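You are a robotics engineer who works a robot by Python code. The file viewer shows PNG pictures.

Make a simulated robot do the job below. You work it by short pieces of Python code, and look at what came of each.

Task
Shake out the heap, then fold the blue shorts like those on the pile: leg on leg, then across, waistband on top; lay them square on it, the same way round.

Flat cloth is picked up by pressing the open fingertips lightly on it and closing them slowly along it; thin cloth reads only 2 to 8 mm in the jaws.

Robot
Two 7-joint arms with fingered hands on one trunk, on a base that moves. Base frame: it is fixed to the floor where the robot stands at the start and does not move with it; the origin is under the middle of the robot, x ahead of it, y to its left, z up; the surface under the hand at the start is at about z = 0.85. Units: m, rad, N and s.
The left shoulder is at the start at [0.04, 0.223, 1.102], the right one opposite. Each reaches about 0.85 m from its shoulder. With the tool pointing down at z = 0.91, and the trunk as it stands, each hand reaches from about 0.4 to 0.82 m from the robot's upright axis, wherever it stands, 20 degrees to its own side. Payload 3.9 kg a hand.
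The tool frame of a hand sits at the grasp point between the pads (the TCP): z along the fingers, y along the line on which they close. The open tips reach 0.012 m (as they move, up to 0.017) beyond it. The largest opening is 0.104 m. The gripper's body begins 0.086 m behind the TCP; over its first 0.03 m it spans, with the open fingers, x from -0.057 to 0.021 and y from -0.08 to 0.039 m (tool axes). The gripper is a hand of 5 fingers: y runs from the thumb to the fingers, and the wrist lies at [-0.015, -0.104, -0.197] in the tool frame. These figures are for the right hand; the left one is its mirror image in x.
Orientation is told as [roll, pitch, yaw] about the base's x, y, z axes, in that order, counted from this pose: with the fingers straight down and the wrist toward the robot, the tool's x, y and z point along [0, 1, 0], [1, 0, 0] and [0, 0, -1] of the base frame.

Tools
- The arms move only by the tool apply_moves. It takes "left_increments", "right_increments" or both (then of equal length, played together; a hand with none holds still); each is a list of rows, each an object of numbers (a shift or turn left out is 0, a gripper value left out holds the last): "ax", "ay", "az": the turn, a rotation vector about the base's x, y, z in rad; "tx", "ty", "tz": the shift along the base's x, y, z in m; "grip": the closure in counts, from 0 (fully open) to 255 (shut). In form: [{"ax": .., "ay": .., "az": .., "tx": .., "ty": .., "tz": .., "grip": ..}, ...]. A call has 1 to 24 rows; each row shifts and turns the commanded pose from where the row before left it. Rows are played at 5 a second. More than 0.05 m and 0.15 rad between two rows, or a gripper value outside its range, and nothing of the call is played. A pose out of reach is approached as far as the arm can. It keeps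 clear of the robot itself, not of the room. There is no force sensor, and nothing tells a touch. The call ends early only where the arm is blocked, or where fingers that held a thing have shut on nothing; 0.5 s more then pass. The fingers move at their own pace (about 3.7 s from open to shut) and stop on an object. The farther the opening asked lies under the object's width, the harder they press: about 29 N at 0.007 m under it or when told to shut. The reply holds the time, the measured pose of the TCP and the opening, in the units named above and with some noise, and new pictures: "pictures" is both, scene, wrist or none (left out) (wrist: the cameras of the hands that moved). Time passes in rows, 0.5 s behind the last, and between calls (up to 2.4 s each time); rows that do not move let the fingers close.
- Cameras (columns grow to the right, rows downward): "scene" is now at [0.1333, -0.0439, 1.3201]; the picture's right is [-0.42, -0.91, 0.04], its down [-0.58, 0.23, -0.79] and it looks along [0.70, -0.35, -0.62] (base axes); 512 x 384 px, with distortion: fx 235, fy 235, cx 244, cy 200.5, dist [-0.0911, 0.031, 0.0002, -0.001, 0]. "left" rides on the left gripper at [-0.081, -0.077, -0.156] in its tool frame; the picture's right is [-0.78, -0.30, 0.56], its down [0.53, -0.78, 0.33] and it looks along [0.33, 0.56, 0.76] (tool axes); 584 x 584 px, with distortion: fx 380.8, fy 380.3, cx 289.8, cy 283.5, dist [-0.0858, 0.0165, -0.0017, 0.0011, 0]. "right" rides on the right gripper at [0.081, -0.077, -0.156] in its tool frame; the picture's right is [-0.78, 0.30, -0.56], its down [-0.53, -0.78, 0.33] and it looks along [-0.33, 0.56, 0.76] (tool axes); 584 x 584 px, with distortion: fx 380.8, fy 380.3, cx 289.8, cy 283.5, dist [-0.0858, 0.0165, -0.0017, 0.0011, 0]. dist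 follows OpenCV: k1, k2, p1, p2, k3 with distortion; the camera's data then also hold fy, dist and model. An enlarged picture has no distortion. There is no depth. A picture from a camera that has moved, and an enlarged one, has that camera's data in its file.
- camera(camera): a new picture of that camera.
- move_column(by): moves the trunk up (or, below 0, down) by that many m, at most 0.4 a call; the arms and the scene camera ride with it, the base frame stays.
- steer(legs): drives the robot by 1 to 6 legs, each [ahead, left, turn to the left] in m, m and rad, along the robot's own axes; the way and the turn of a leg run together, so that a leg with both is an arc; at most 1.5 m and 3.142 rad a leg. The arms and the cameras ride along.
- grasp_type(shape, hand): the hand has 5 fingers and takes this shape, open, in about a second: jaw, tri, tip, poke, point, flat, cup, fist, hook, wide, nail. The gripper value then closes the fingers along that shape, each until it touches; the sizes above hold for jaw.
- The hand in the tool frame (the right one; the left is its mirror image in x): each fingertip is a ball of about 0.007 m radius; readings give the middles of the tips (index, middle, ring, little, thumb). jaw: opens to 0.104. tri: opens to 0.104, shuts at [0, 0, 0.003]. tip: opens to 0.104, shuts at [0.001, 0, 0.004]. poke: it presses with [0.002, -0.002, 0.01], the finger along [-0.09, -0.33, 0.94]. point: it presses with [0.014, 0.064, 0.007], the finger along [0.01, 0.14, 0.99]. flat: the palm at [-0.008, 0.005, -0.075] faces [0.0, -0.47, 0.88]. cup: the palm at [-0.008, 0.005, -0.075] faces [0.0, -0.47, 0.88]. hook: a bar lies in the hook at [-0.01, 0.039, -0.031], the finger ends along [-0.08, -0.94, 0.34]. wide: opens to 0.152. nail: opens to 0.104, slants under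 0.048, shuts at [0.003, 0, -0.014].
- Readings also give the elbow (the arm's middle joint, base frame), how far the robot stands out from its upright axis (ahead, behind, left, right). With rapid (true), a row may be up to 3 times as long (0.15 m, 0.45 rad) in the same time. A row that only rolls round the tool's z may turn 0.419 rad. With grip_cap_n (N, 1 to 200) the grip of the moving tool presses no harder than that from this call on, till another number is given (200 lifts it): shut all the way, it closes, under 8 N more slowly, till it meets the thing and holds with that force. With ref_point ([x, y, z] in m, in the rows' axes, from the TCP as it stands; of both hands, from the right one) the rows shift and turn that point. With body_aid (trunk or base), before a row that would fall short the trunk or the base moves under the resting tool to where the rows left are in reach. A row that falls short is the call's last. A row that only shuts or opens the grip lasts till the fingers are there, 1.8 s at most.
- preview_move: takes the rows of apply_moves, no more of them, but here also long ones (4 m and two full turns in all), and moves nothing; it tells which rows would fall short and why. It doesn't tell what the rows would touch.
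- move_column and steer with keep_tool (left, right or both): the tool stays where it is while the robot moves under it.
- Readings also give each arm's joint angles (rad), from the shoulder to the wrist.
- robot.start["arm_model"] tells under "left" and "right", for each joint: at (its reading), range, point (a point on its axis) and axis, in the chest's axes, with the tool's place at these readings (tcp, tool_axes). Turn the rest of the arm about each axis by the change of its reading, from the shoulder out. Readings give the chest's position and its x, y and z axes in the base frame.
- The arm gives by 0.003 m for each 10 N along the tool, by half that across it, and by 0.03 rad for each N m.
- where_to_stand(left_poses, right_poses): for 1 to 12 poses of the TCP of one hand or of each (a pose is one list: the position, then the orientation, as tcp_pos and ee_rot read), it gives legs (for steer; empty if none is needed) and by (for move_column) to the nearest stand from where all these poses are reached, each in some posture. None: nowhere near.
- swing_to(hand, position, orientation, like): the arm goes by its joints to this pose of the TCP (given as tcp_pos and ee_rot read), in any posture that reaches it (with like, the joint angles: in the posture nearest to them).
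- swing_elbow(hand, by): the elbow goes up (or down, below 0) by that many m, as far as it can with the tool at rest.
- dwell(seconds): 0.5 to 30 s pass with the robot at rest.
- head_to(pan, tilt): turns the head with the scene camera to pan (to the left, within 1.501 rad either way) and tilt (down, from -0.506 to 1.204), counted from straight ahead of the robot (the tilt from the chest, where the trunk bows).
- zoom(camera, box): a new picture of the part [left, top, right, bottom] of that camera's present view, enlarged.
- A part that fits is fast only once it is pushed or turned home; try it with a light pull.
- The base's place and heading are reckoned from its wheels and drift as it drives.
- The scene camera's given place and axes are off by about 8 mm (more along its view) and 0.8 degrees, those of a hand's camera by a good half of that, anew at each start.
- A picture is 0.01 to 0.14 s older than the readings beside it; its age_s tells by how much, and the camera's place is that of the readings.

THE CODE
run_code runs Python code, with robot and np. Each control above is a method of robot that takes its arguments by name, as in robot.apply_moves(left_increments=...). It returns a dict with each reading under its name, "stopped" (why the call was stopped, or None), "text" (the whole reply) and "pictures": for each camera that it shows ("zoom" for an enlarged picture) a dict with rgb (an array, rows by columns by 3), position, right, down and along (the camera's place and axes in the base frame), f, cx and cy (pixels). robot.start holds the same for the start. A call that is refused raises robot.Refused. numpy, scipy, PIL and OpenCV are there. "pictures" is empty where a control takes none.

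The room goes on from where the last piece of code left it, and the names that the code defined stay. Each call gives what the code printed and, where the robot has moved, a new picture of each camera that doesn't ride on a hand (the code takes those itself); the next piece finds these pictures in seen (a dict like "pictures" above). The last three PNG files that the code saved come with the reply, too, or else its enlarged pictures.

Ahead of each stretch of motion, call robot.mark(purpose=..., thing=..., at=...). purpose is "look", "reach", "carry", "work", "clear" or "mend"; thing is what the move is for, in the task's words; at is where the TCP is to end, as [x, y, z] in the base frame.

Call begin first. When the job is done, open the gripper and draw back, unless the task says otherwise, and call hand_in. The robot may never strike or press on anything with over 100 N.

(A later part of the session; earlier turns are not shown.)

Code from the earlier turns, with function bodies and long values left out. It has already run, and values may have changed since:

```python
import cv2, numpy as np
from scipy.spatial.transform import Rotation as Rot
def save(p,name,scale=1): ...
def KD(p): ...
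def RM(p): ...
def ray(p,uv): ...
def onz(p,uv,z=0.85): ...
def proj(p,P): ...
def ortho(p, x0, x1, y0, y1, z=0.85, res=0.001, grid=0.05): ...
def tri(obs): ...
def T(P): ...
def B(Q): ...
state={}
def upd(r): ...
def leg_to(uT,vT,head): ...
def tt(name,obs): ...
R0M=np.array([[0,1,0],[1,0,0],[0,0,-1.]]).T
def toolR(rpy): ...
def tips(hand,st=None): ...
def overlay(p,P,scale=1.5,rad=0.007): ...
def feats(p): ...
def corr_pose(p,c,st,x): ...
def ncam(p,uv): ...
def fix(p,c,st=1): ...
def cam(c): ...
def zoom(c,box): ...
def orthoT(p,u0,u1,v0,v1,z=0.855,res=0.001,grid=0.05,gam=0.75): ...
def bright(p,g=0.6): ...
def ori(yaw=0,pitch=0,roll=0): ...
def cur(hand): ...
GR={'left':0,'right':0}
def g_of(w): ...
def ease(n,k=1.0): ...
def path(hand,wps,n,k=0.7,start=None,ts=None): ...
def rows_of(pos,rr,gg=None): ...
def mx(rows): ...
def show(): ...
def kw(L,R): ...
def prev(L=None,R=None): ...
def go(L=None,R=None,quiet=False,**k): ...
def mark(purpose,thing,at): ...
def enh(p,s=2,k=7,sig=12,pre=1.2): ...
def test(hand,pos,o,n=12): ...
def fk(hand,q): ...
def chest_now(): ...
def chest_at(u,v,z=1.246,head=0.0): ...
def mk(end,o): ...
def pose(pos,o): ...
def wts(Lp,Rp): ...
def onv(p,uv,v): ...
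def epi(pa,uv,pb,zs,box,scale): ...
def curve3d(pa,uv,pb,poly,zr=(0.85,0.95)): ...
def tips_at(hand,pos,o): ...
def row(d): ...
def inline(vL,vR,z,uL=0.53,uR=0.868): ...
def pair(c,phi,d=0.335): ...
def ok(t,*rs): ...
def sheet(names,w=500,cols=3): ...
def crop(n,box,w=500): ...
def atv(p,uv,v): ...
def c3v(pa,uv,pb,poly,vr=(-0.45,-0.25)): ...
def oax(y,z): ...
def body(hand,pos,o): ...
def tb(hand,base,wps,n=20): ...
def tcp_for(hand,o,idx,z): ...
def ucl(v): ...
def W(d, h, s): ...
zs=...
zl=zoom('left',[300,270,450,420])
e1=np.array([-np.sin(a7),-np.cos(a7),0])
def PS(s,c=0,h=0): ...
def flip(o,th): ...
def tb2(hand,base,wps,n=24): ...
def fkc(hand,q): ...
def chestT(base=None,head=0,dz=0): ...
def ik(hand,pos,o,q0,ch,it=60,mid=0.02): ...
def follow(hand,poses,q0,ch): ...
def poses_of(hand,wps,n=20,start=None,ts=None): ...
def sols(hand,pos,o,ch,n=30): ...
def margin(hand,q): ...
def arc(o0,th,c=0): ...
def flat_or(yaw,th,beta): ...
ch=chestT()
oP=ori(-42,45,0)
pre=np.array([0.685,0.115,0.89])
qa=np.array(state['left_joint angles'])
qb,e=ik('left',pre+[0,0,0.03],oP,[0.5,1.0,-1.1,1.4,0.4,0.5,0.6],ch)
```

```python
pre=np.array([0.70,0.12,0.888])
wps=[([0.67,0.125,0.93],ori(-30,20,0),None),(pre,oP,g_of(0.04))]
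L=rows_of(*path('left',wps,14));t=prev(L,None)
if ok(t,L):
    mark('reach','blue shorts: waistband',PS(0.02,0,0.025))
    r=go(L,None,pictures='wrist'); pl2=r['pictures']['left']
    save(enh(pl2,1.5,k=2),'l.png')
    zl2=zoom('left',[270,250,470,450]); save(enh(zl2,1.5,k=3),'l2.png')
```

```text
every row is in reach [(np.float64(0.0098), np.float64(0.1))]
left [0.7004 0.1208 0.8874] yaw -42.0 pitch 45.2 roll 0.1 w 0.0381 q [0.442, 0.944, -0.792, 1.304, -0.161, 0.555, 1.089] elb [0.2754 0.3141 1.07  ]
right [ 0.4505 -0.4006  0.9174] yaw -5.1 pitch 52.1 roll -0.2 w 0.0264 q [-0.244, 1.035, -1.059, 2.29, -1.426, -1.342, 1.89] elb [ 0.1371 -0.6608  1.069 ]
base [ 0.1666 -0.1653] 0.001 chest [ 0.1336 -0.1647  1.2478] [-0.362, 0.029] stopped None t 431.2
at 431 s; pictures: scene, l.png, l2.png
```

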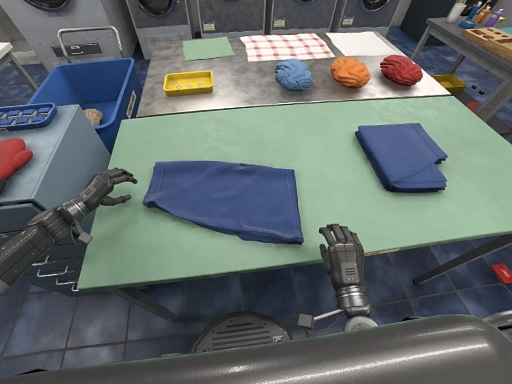

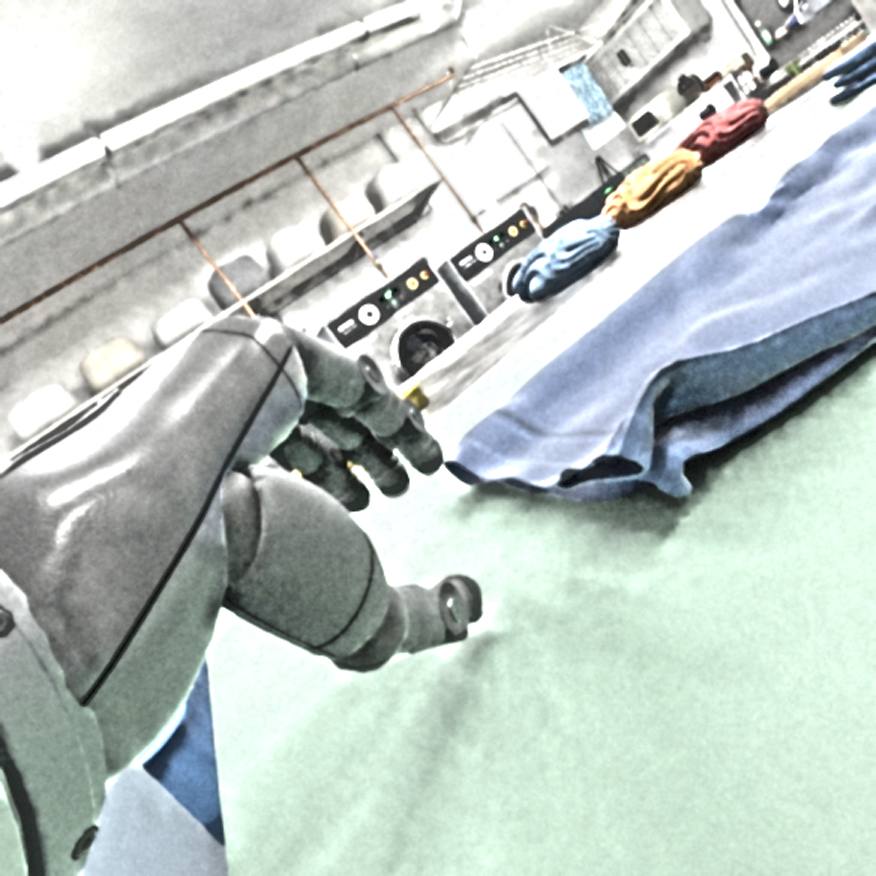

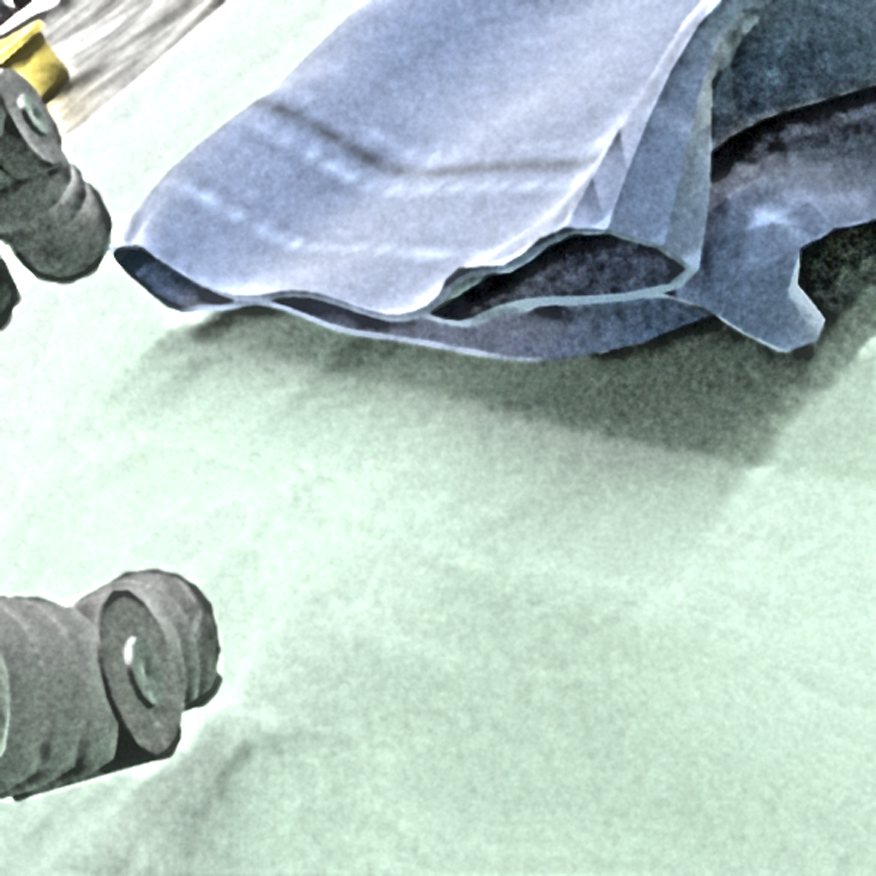

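```python
zs2=zoom('scene',[125,150,205,225]); save(enh(zs2,2,k=2),'z.png')
zl3=zoom('left',[290,280,400,350]); save(enh(zl3,1.5,k=3),'l3.png')
poly=np.array([[130,203],[121,230],[117,262],[108,290],[92,340],[76,370],[68,398]])/2
for uv in [(130,246),(180,275),(230,297),(290,293),(340,303),(390,316),(450,275),(590,230),(690,280)]:
    print(uv,curve3d(zl2,np.array(uv)/1.5,zs,poly,(0.845,0.92)))
for uv in [(185,311),(250,305),(300,315),(350,335),(450,350),(540,358),(620,348),(700,325),(790,350)]:
    print(uv,[np.round(T(onz(zl2,[np.array(uv)/1.5],z))[0],3).tolist() for z in (0.851,0.858,0.865)])
```

```text
(130, 246) (array([0.8052, 0.0582, 0.8749]), np.float64(0.1))
(180, 275) (array([0.7834, 0.0625, 0.8696]), np.float64(0.0))
(230, 297) (array([0.7656, 0.0648, 0.8655]), np.float64(0.0))
(290, 293) (array([0.739 , 0.0677, 0.8674]), np.float64(0.0))
(340, 303) (array([0.7215, 0.0705, 0.8668]), np.float64(0.1))
(390, 316) (array([0.7061, 0.0732, 0.8661]), np.float64(0.1))
(450, 275) (array([0.6828, 0.0753, 0.8736]), np.float64(0.1))
(590, 230) (array([0.6503, 0.0777, 0.8794]), np.float64(0.0))
(690, 280) (array([0.6441, 0.0758, 0.8708]), np.float64(7.9))
(185, 311) [[0.828, 0.048, 0.851], [0.804, 0.058, 0.858], [0.78, 0.067, 0.865]]
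(250, 305) [[0.799, 0.048, 0.851], [0.778, 0.057, 0.858], [0.756, 0.067, 0.865]]
(300, 315) [[0.775, 0.052, 0.851], [0.755, 0.061, 0.858], [0.735, 0.07, 0.865]]
(350, 335) [[0.75, 0.058, 0.851], [0.732, 0.067, 0.858], [0.714, 0.076, 0.865]]
(450, 350) [[0.718, 0.063, 0.851], [0.702, 0.071, 0.858], [0.687, 0.079, 0.865]]
(540, 358) [[0.695, 0.064, 0.851], [0.682, 0.073, 0.858], [0.668, 0.081, 0.865]]
(620, 348) [[0.681, 0.063, 0.851], [0.669, 0.071, 0.858], [0.656, 0.079, 0.865]]
(700, 325) [[0.67, 0.058, 0.851], [0.659, 0.067, 0.858], [0.647, 0.076, 0.865]]
(790, 350) [[0.653, 0.063, 0.851], [0.643, 0.072, 0.858], [0.632, 0.08, 0.865]]
at 431 s; pictures: z.png, l3.png
```

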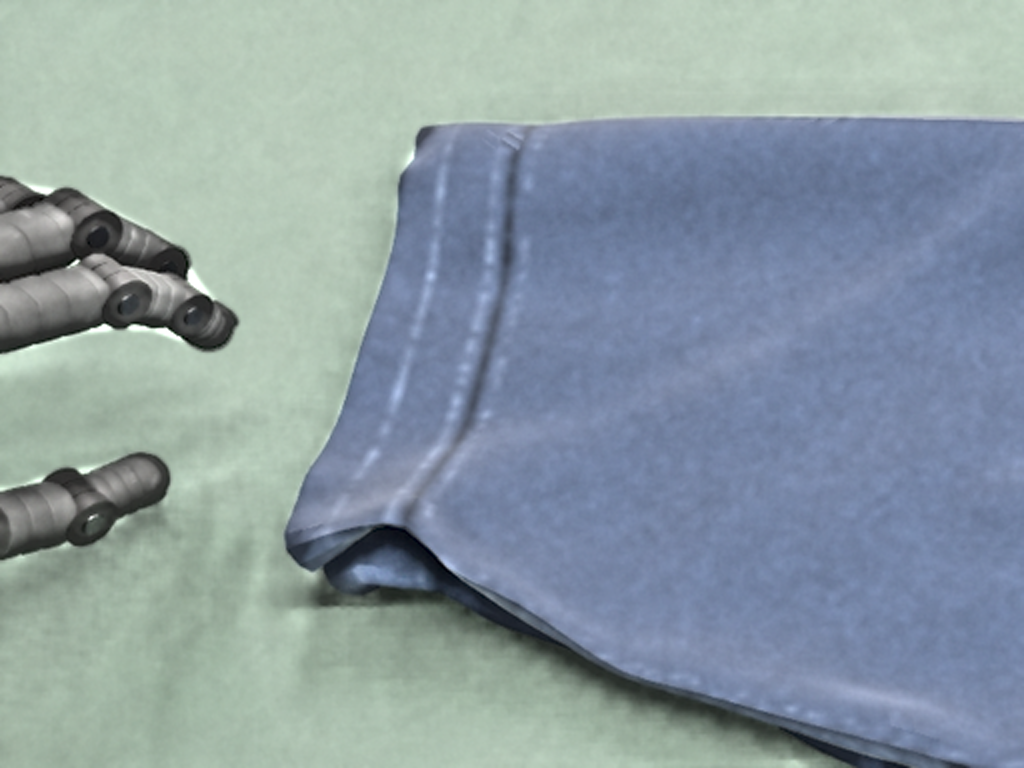

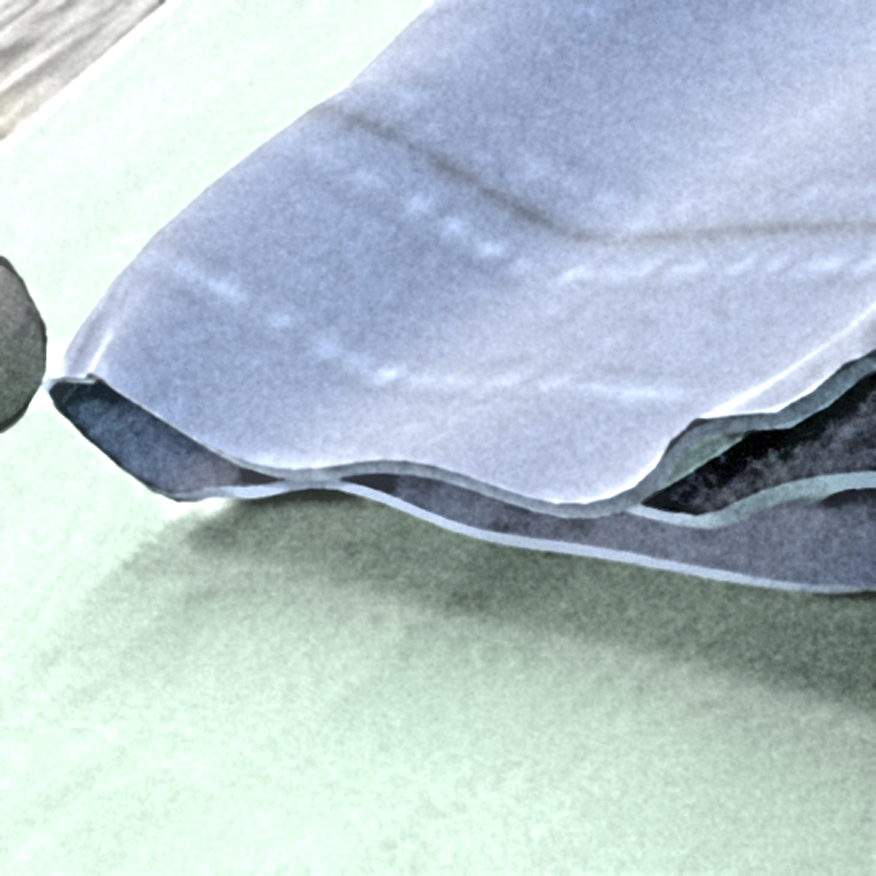

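```python
poly=np.array([[365,590],[400,590],[440,590],[480,612],[530,635],[600,665],[700,705]])/2
for uv in [(686,460),(715,448),(750,432),(790,405),(830,375)]:
    print('lower',uv,curve3d(pl2,np.array(uv)/1.5,zs2,poly,(0.845,0.90)))
poly=np.array([[330,528],[400,523],[440,562],[520,615],[620,672],[700,695]])/2
for uv in [(640,400),(665,365),(700,355),(750,342),(800,322)]:
    print('upper',uv,curve3d(pl2,np.array(uv)/1.5,zs2,poly,(0.845,0.93)))
tt('curl tip',[(zl2,(822,322),1.5),(zl,(572,595),1.5)])
tt('crook',[(zl2,(800,247),1.5),(zl,(527,538),1.5)])
for yaw in (0,10,20,30):
    oR=ori(yaw,45,0)
    wps=[([0.50,-0.2,0.95],ori(yaw/2,45,0),None),([0.60,0.03,0.885],oR,g_of(0.05)),([0.655,0.028,0.88],oR,None),([0.655,0.02,0.93],oR,None)]
    R=rows_of(*path('right',wps,24));print(yaw,body('right',wps[2][0],oR));t=prev(None,R)
```

```text
lower (686, 460) (array([0.6481, 0.064 , 0.8668]), np.float64(15.9))
lower (715, 448) (array([0.64  , 0.0599, 0.8671]), np.float64(4.1))
lower (750, 432) (array([0.6389, 0.0463, 0.862 ]), np.float64(0.1))
lower (790, 405) (array([0.6337, 0.0321, 0.8603]), np.float64(0.1))
lower (830, 375) (array([0.6255, 0.021 , 0.8614]), np.float64(0.2))
upper (640, 400) (array([0.6491, 0.0647, 0.8897]), np.float64(7.7))
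upper (665, 365) (array([0.6404, 0.0579, 0.8951]), np.float64(0.3))
upper (700, 355) (array([0.6432, 0.0416, 0.888 ]), np.float64(0.4))
upper (750, 342) (array([0.6337, 0.0324, 0.8836]), np.float64(0.0))
upper (800, 322) (array([0.6248, 0.0213, 0.8804]), np.float64(0.3))
curl tip [0.6498 0.0603 0.8526] [0.0003 0.0003]
crook [0.6443 0.0617 0.8634] [0.0002 0.0002]
0 {'wrist': array([0.4422, 0.013 , 0.9458]), 'cam': array([0.4902, 0.109 , 0.9359]), 'M': [[0.0, 1.0, 0.0], [0.71, 0.0, 0.71], [0.71, 0.0, -0.71]]}
every row is in reach [(np.float64(0.0419), np.float64(0.023))]
10 {'wrist': array([ 0.448 , -0.0237,  0.9458]), 'cam': array([0.4787, 0.0792, 0.9359]), 'M': [[-0.17, 0.98, 0.0], [0.7, 0.12, 0.71], [0.7, 0.12, -0.71]]}
every row is in reach [(np.float64(0.0419), np.float64(0.032))]
20 {'wrist': array([ 0.4601, -0.0589,  0.9458]), 'cam': array([0.4725, 0.0478, 0.9359]), 'M': [[-0.34, 0.94, -0.0], [0.66, 0.24, 0.71], [0.66, 0.24, -0.71]]}
every row is in reach [(np.float64(0.0419), np.float64(0.043))]
30 {'wrist': array([ 0.4782, -0.0914,  0.9458]), 'cam': array([0.4718, 0.0158, 0.9359]), 'M': [[-0.5, 0.87, 0.0], [0.61, 0.35, 0.71], [0.61, 0.35, -0.71]]}
every row is in reach [(np.float64(0.0419), np.float64(0.055))]
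at 431 s; pictures: scene
```

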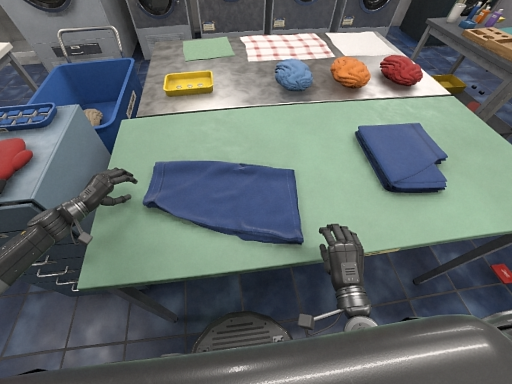

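```python
oR=ori(8,45,0)
wps=[([0.50,-0.2,0.945],ori(2,47,0),g_of(0.04)),([0.585,0.0,0.912],oR,g_of(0.055)),([0.622,0.036,0.890],oR,None),([0.642,0.041,0.886],oR,None)]
R=rows_of(*path('right',wps,20));t=prev(None,R)
if ok(t,R):
    mark('reach','blue shorts: waist corner',[0.678,0.044,0.885])
    r=go(None,R,pictures='wrist'); pr=r['pictures']['right']
    print(T(tips('right')))
    save(enh(pr,1.5,k=2),'r.png')
    pl=cam('left'); save(enh(pl,1.5,k=2),'l.png')
```

```text
every row is in reach [(np.float64(0.0364), np.float64(0.025))]
left [0.7015 0.1208 0.8867] yaw -41.8 pitch 45.1 roll -0.1 w 0.0381 q [0.443, 0.946, -0.794, 1.312, -0.162, 0.545, 1.093] elb [0.2751 0.315  1.07  ]
right [0.6415 0.0412 0.8857] yaw 8.3 pitch 44.6 roll -0.3 w 0.054 q [0.667, -0.218, -1.494, 1.169, -0.803, -1.246, 1.627] elb [ 0.3686 -0.2991  1.    ]
base [ 0.1666 -0.1653] 0.001 chest [ 0.1351 -0.162   1.2477] [-0.362, 0.029] stopped None t 436.3
[[0.6675 0.0511 0.907 ]
 [0.6703 0.0335 0.907 ]
 [0.6704 0.0173 0.9095]
 [0.6658 0.0013 0.9203]
 [0.6182 0.0376 0.8587]]
at 436 s; pictures: scene, r.png, l.png
```

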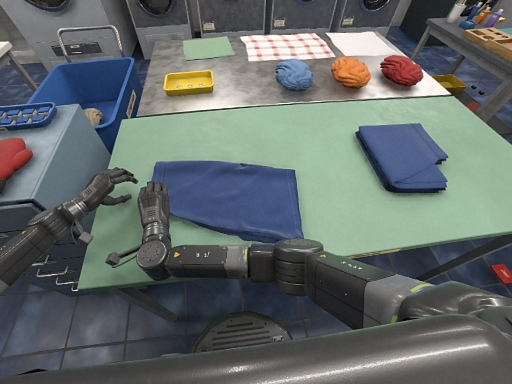

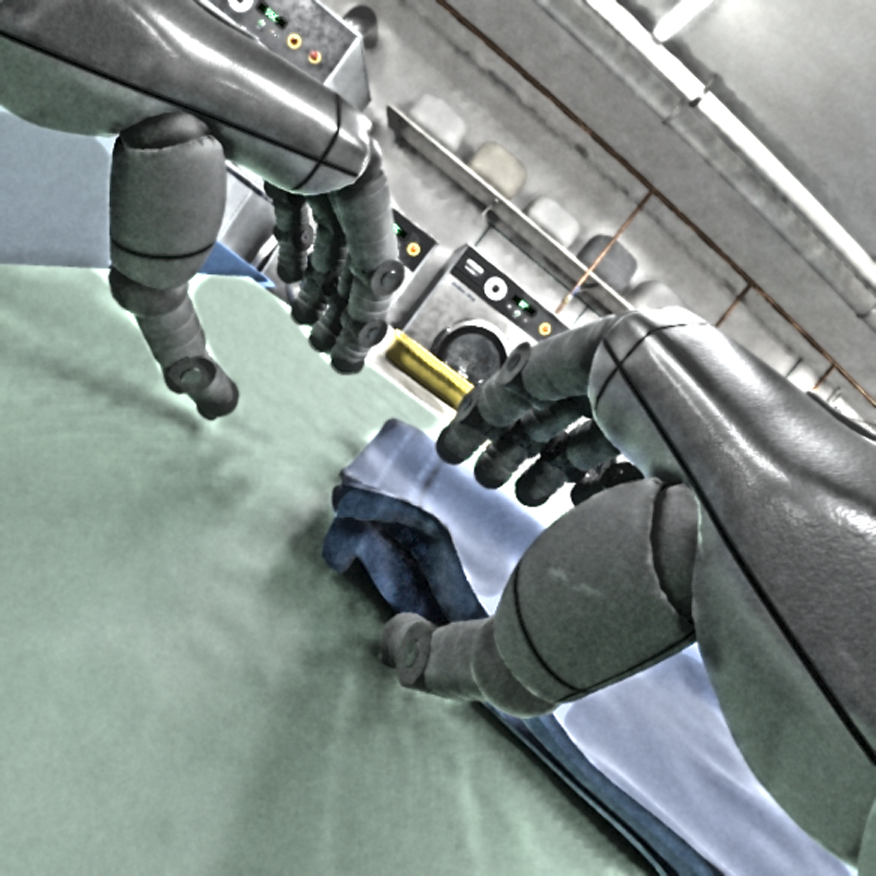

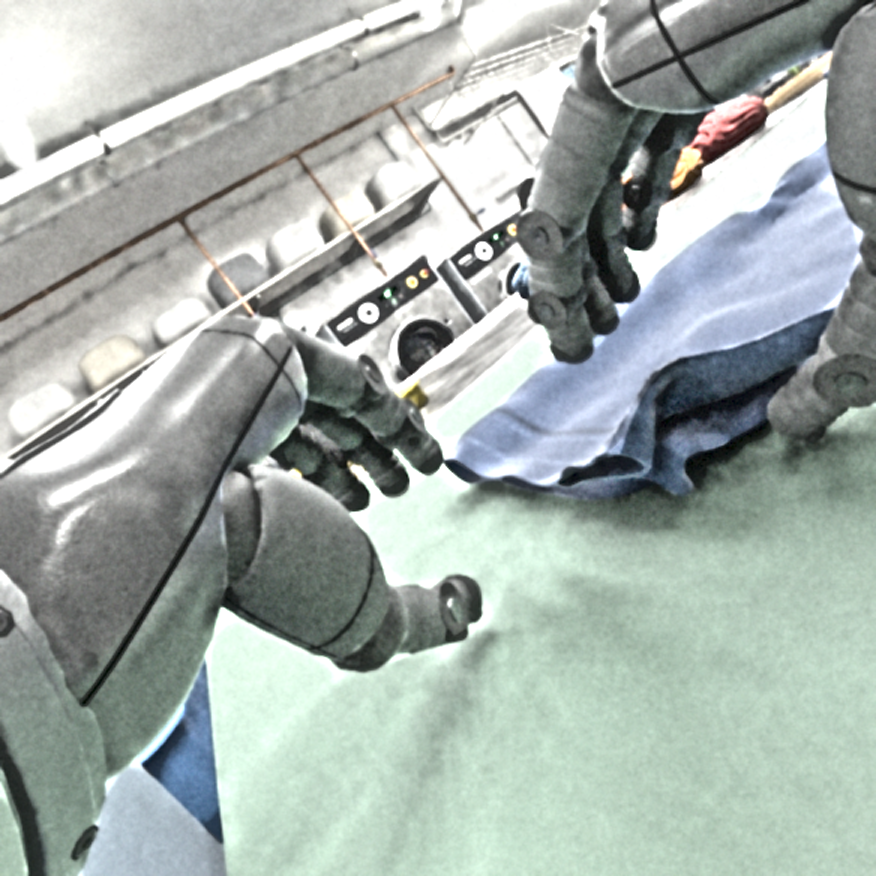

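```python
R=rows_of(*path('right',[([0.652,0.043,0.8835],oR,None),([0.678,0.045,0.8835],oR,None)],6))
r=go(None,R,pictures='wrist'); pr=r['pictures']['right']
print(T(tips('right')))
save(enh(pr,1.5,k=2),'r.png')
zl4=zoom('left',[360,180,560,380]); save(enh(zl4,1.5,k=2),'l.png')
```

```text
left [0.7012 0.1208 0.8868] yaw -41.9 pitch 45.1 roll 0.0 w 0.0381 q [0.442, 0.944, -0.794, 1.309, -0.162, 0.546, 1.091] elb [0.2754 0.3141 1.071 ]
right [0.6767 0.0456 0.8855] yaw 8.0 pitch 45.0 roll 0.2 w 0.0543 q [0.754, -0.26, -1.527, 1.023, -0.742, -1.18, 1.719] elb [ 0.3869 -0.2859  1.022 ]
base [ 0.1666 -0.1653] 0.001 chest [ 0.1346 -0.1622  1.2486] [-0.362, 0.029] stopped None t 438.0
[[0.7025 0.0554 0.9071]
 [0.7053 0.0378 0.907 ]
 [0.7054 0.0216 0.9093]
 [0.7008 0.0055 0.92  ]
 [0.6535 0.0422 0.8583]]
at 438 s; pictures: scene, r.png, l.png
```

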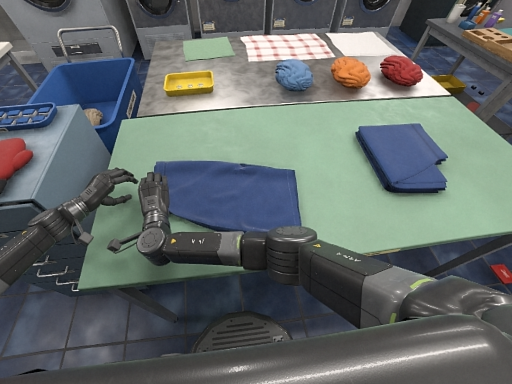

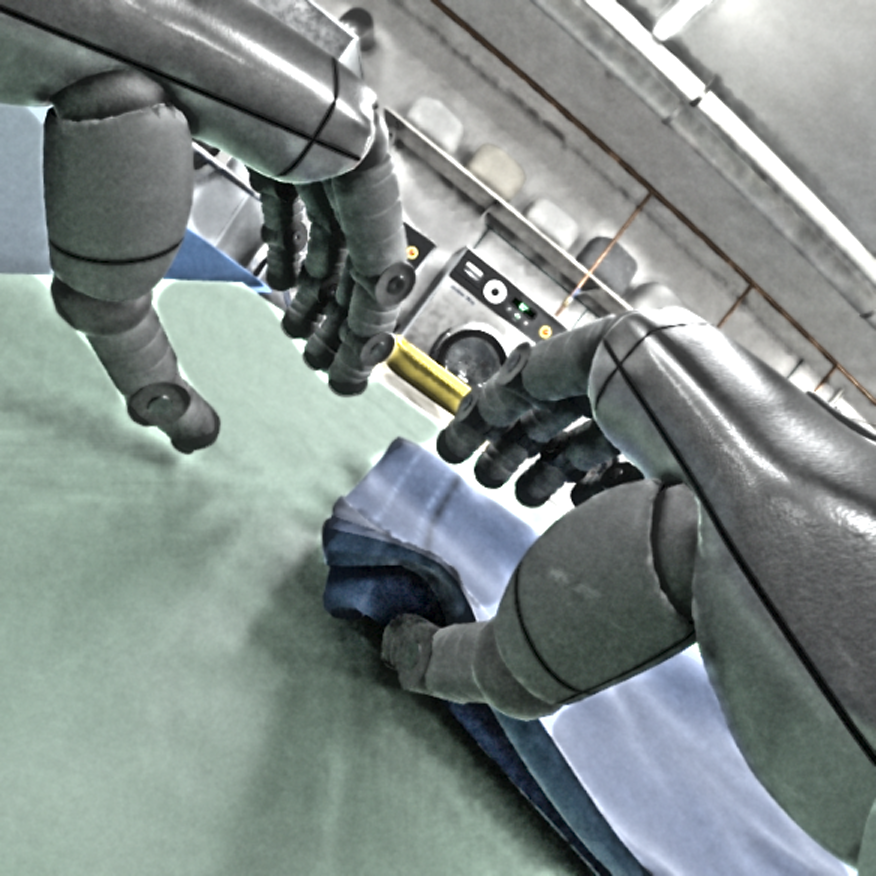

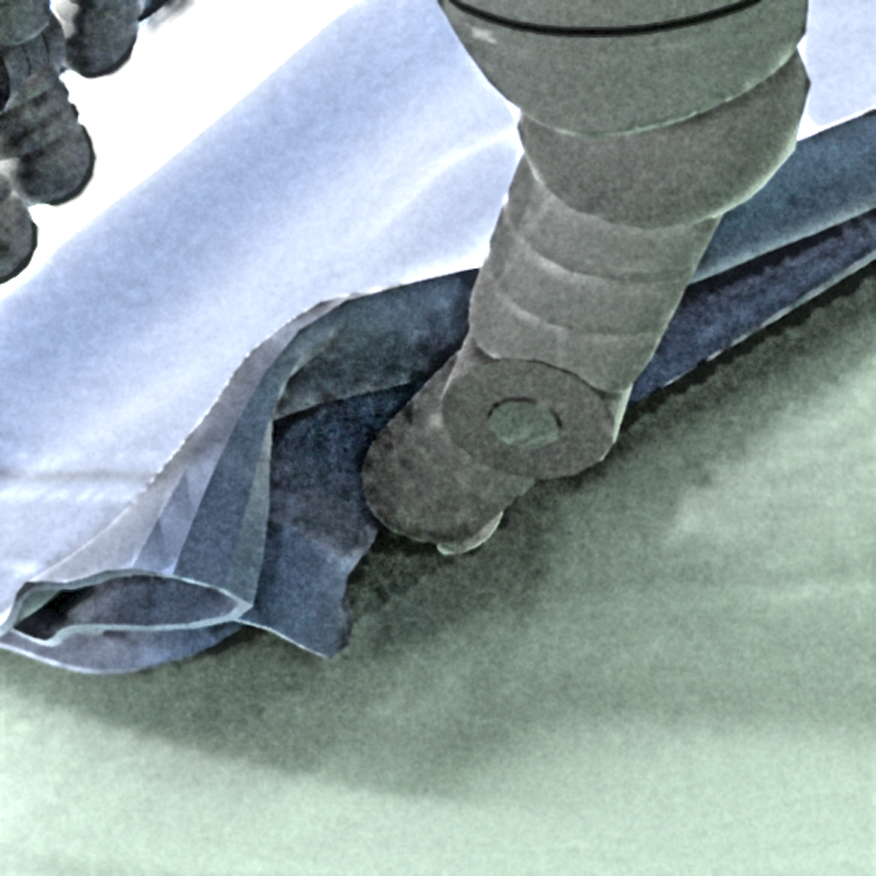

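```python
zr4=zoom('right',[190,330,330,470]); save(enh(zr4,1.5,k=3),'r.png')
zs3=zoom('scene',[130,125,340,275]); save(orthoT(zs3,0.42,0.88,-0.48,0.14,z=0.862,res=0.0007),'o.png')
print(T(onz(zl4,[np.array([335,655])/1.5],0.852)))
```

```text
[[0.6603 0.0658 0.852 ]]
at 438 s; pictures: r.png, o.png
```

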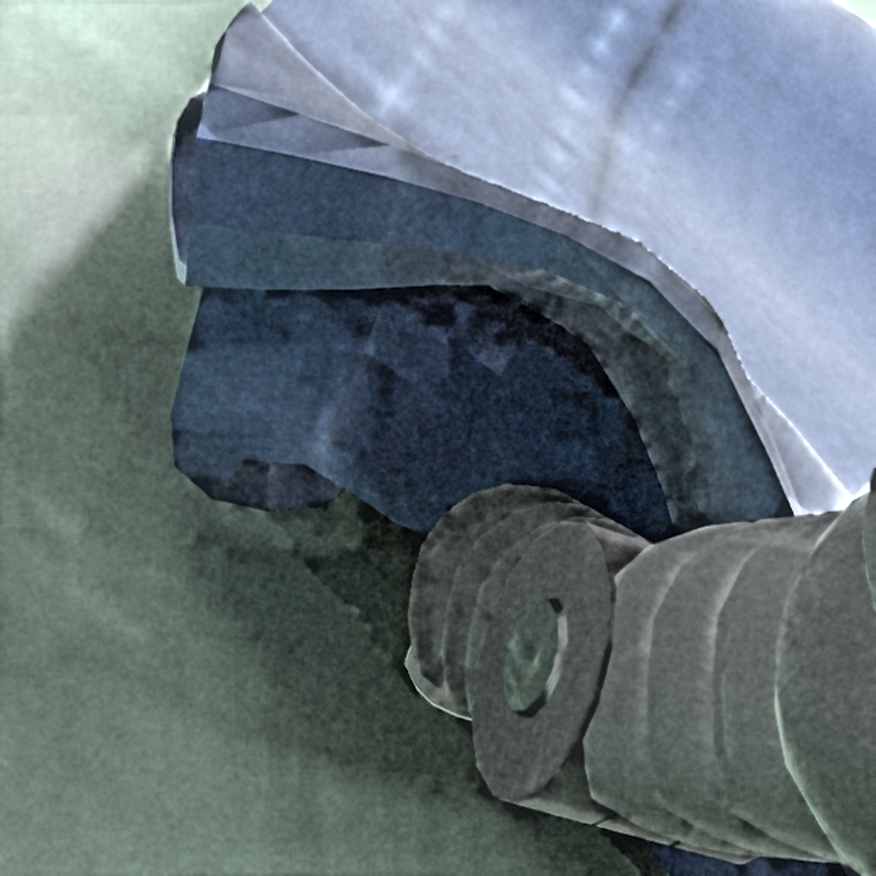

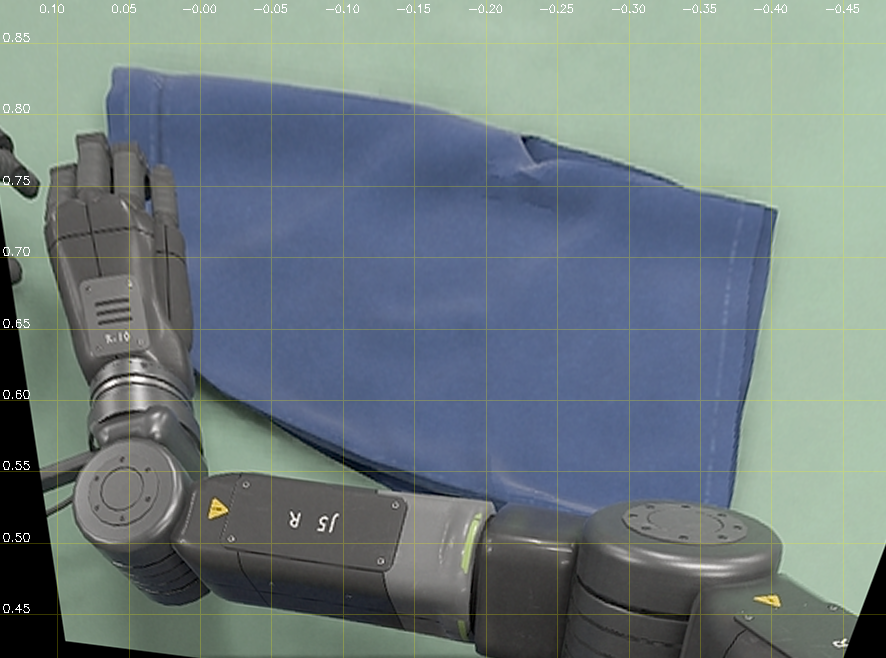

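```python
def tcp_from_thumb(hand,th,o,w):
    M=o.as_matrix()@R0M; return np.array(th)-M@np.array([0,-(w/2+0.0085),0.0026])
for yaw in (-3,3,8,14):
    o1=ori((yaw+8)/2,28,0);o2=ori(yaw,9.5,0)
    wps=[(tcp_from_thumb('right',[0.644,0.039,0.8585],o1,0.049),o1,g_of(0.05)),(tcp_from_thumb('right',[0.641,0.038,0.8575],o2,0.044),o2,g_of(0.045))]
    R=rows_of(*path('right',wps,8))+[row([0.015,0,0.002])];print(yaw,np.round(wps[-1][0],3));t=prev(None,R)
    f=follow('right',poses_of('right',wps,6),state['right_joint angles'],chestT());print(np.round(f[-1][0],2),f[-1][1])
```

```text
-3 [0.671 0.036 0.865]
right hand would fall short: row 9 (row 9: the arm would meet the robot's body; short by 0.008 m and 0.0 rad; the last pose is in reach with the trunk moved by -0.05 m; with body_aid the robot looks for a place from which the rows are in reach) [(np.float64(0.0151), np.float64(0.111))]
[ 1.05 -0.35 -1.57  0.9   0.25 -1.29  1.53] 0.0014947351652727435
3 [0.671 0.04  0.865]
every row is in reach [(np.float64(0.0151), np.float64(0.107))]
[ 0.85 -0.35 -1.22  0.95 -0.07 -1.25  1.23] 0.00022995629549139228
8 [0.67  0.042 0.865]
every row is in reach [(np.float64(0.0151), np.float64(0.106))]
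[ 0.85 -0.32 -1.23  0.98 -0.03 -1.2   1.16] 2.416830238412854e-05
14 [0.67  0.045 0.865]
every row is in reach [(np.float64(0.0151), np.float64(0.108))]
[ 0.87 -0.28 -1.27  1.02  0.04 -1.13  1.09] 2.62766135130275e-05
at 438 s; pictures: scene
```

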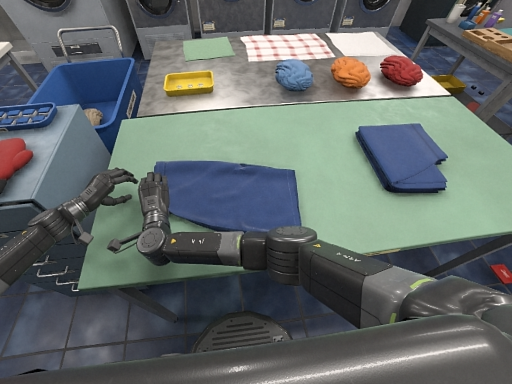

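```python
o1=ori(7,28,0);o2=ori(6,9.5,0)
wps=[(tcp_from_thumb('right',[0.644,0.039,0.8585],o1,0.049),o1,g_of(0.05)),(tcp_from_thumb('right',[0.641,0.037,0.8570],o2,0.044),o2,g_of(0.045))]
R=rows_of(*path('right',wps,8));t=prev(None,R)
if ok(t,R):
    r=go(None,R,pictures='wrist'); pr=r['pictures']['right']
    print(T(tips('right')))
    save(enh(pr,1.5,k=2),'r.png')
    zl4=zoom('left',[330,180,550,400]); save(enh(zl4,1.5,k=2),'l.png')
```

```text
every row is in reach [(np.float64(0.0038), np.float64(0.106))]
left [0.7017 0.1208 0.8866] yaw -41.8 pitch 45.0 roll 0.0 w 0.0381 q [0.442, 0.944, -0.794, 1.311, -0.162, 0.546, 1.091] elb [0.2754 0.3141 1.071 ]
right [0.6722 0.0404 0.8671] yaw 5.9 pitch 9.6 roll 0.2 w 0.0447 q [1.012, -0.3, -1.487, 0.972, 0.188, -1.21, 1.367] elb [ 0.4338 -0.2737  1.086 ]
base [ 0.1666 -0.1653] 0.001 chest [ 0.1352 -0.1621  1.2484] [-0.362, 0.029] stopped None t 440.2
[[0.7021 0.0496 0.8683]
 [0.7032 0.0325 0.868 ]
 [0.7041 0.0156 0.8725]
 [0.7066 0.0006 0.8847]
 [0.6449 0.0368 0.8592]]
at 440 s; pictures: scene, r.png, l.png
```

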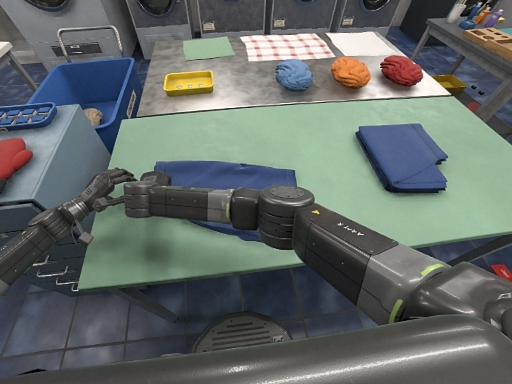

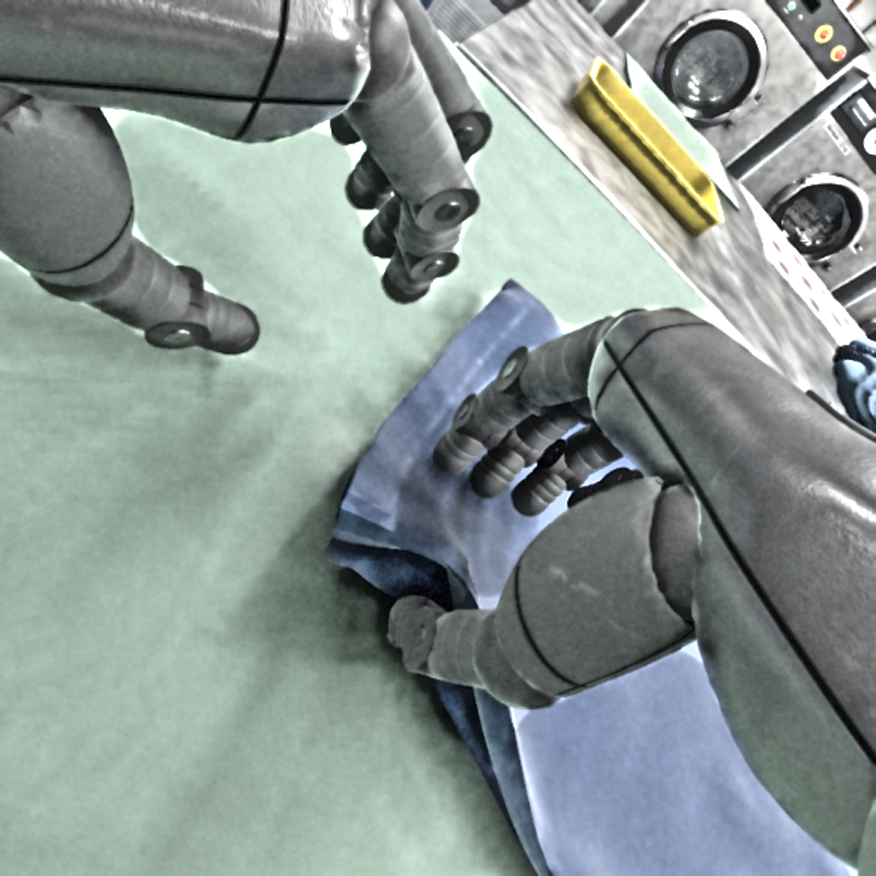

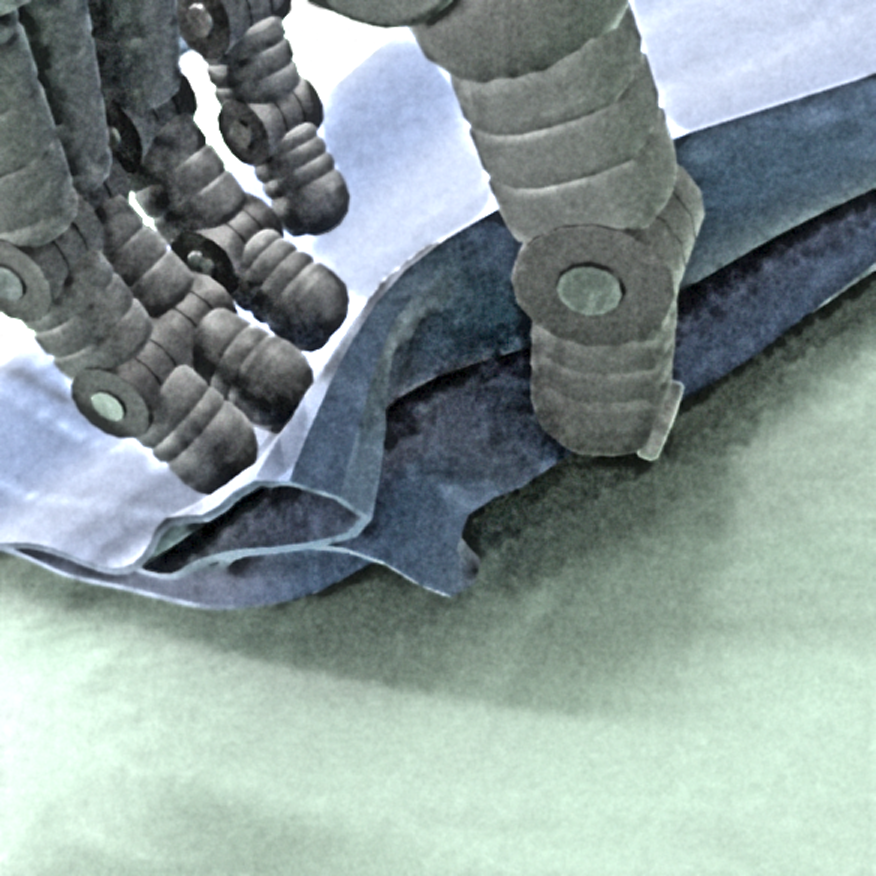

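```python
g0=GR['right'];R=[]
for i in range(1,9):
    d=[0.0026,0.0003,-0.0008 if i<=2 else 0.0] if i<=5 else [0,0,0]
    R.append(dict(row(d),grip=int(min(255,g0+14*i))))
R+=[{}]
print(g0,[x.get('grip') for x in R])
r=go(None,R,pictures='wrist'); pr=r['pictures']['right']
print(T(tips('right')))
save(enh(pr,1.5,k=2),'r.png')
zl4=zoom('left',[310,180,530,400]); save(enh(zl4,1.5,k=2),'l.png')
```

```text
145 [159, 173, 187, 201, 215, 229, 243, 255, None]
left [0.7015 0.1203 0.8869] yaw -41.9 pitch 45.1 roll 0.0 w 0.0381 q [0.443, 0.944, -0.794, 1.311, -0.162, 0.546, 1.091] elb [0.2754 0.3141 1.071 ]
right [0.6848 0.0413 0.8644] yaw 5.9 pitch 10.1 roll -0.0 w 0.0084 q [1.018, -0.326, -1.48, 0.894, 0.187, -1.159, 1.351] elb [ 0.4325 -0.2655  1.09  ]
base [ 0.1666 -0.1653] 0.001 chest [ 0.1349 -0.1625  1.2484] [-0.362, 0.029] stopped None t 443.0
[[ 0.6947  0.0574  0.8617]
 [ 0.6985  0.0319  0.8624]
 [ 0.6956  0.0156  0.8645]
 [ 0.696  -0.0003  0.8773]
 [ 0.6797  0.0443  0.8631]]
at 444 s; pictures: scene, r.png, l.png
```

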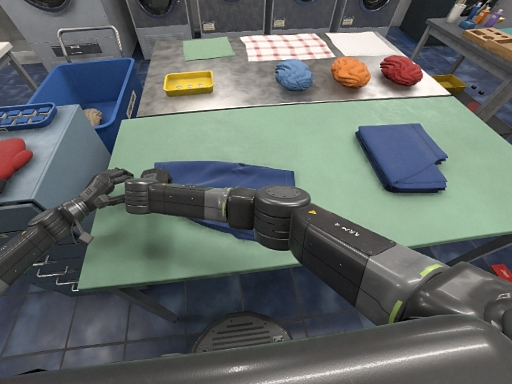

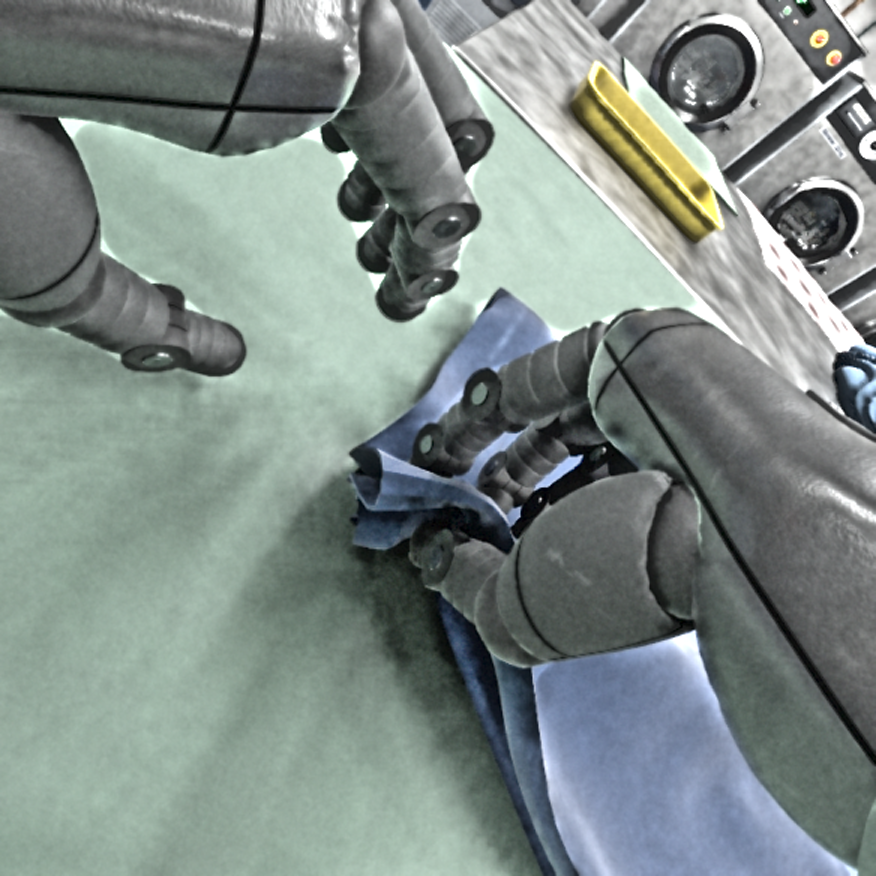

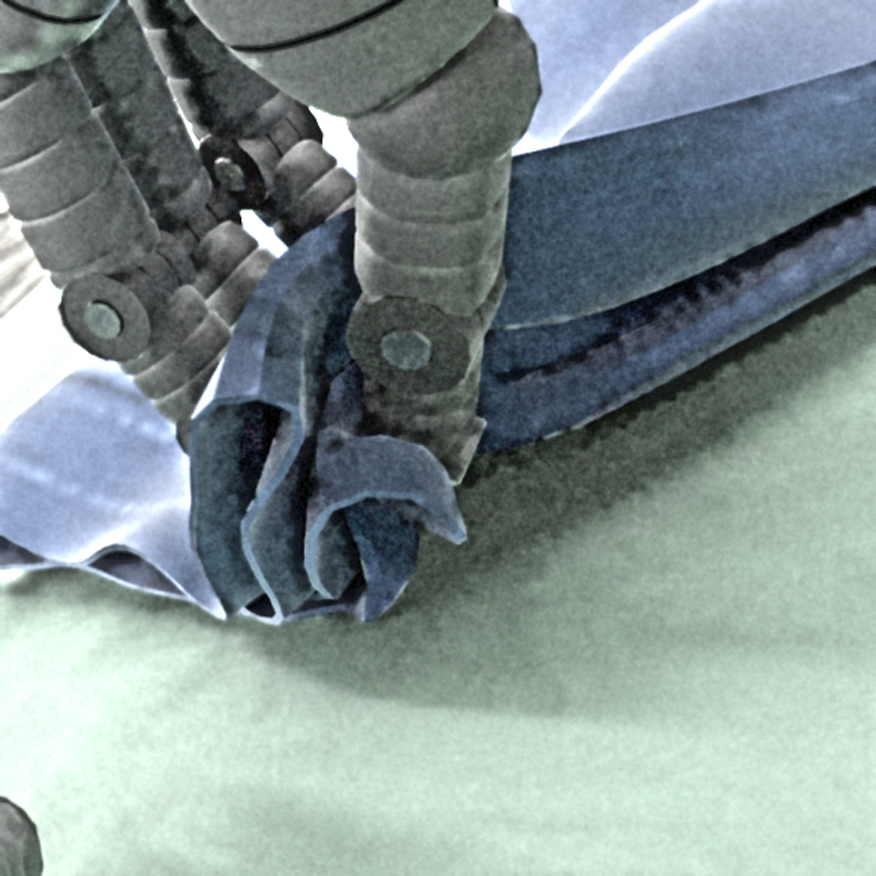

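```python
wps=[([0.686,0.040,0.885],ori(7,14,0),None),([0.694,0.034,0.925],ori(12,35,0),None)]
R=rows_of(*path('right',wps,9));t=prev(None,R)
if ok(t,R):
    mark('work','blue shorts: raise the waistband',wps[-1][0])
    r=go(None,R,pictures='wrist'); pr=r['pictures']['right']
    print(T(tips('right')))
    save(enh(pr,1.5,k=2),'r.png')
    pl=cam('left'); save(enh(pl,1.5,k=2),'l.png')
    zl4=zoom('left',[270,170,490,390]); save(enh(zl4,1.5,k=2),'l2.png')
```

```text
every row is in reach [(np.float64(0.0118), np.float64(0.069))]
left [0.7019 0.1208 0.8865] yaw -41.8 pitch 45.0 roll -0.1 w 0.0381 q [0.442, 0.946, -0.794, 1.311, -0.161, 0.546, 1.091] elb [0.2754 0.3141 1.071 ]
right [0.6939 0.0343 0.9225] yaw 12.0 pitch 34.6 roll -0.2 w 0.0006 q [1.009, -0.164, -1.611, 1.222, -0.253, -1.201, 1.588] elb [ 0.4432 -0.3164  1.077 ]
base [ 0.1666 -0.1653] 0.001 chest [ 0.1357 -0.1622  1.2483] [-0.362, 0.029] stopped None t 447.1
[[ 0.7059  0.0438  0.925 ]
 [ 0.706   0.0256  0.9239]
 [ 0.7025  0.008   0.9232]
 [ 0.6985 -0.0092  0.9353]
 [ 0.6915  0.0348  0.9213]]
at 447 s; pictures: scene, r.png, l.png, l2.png
```

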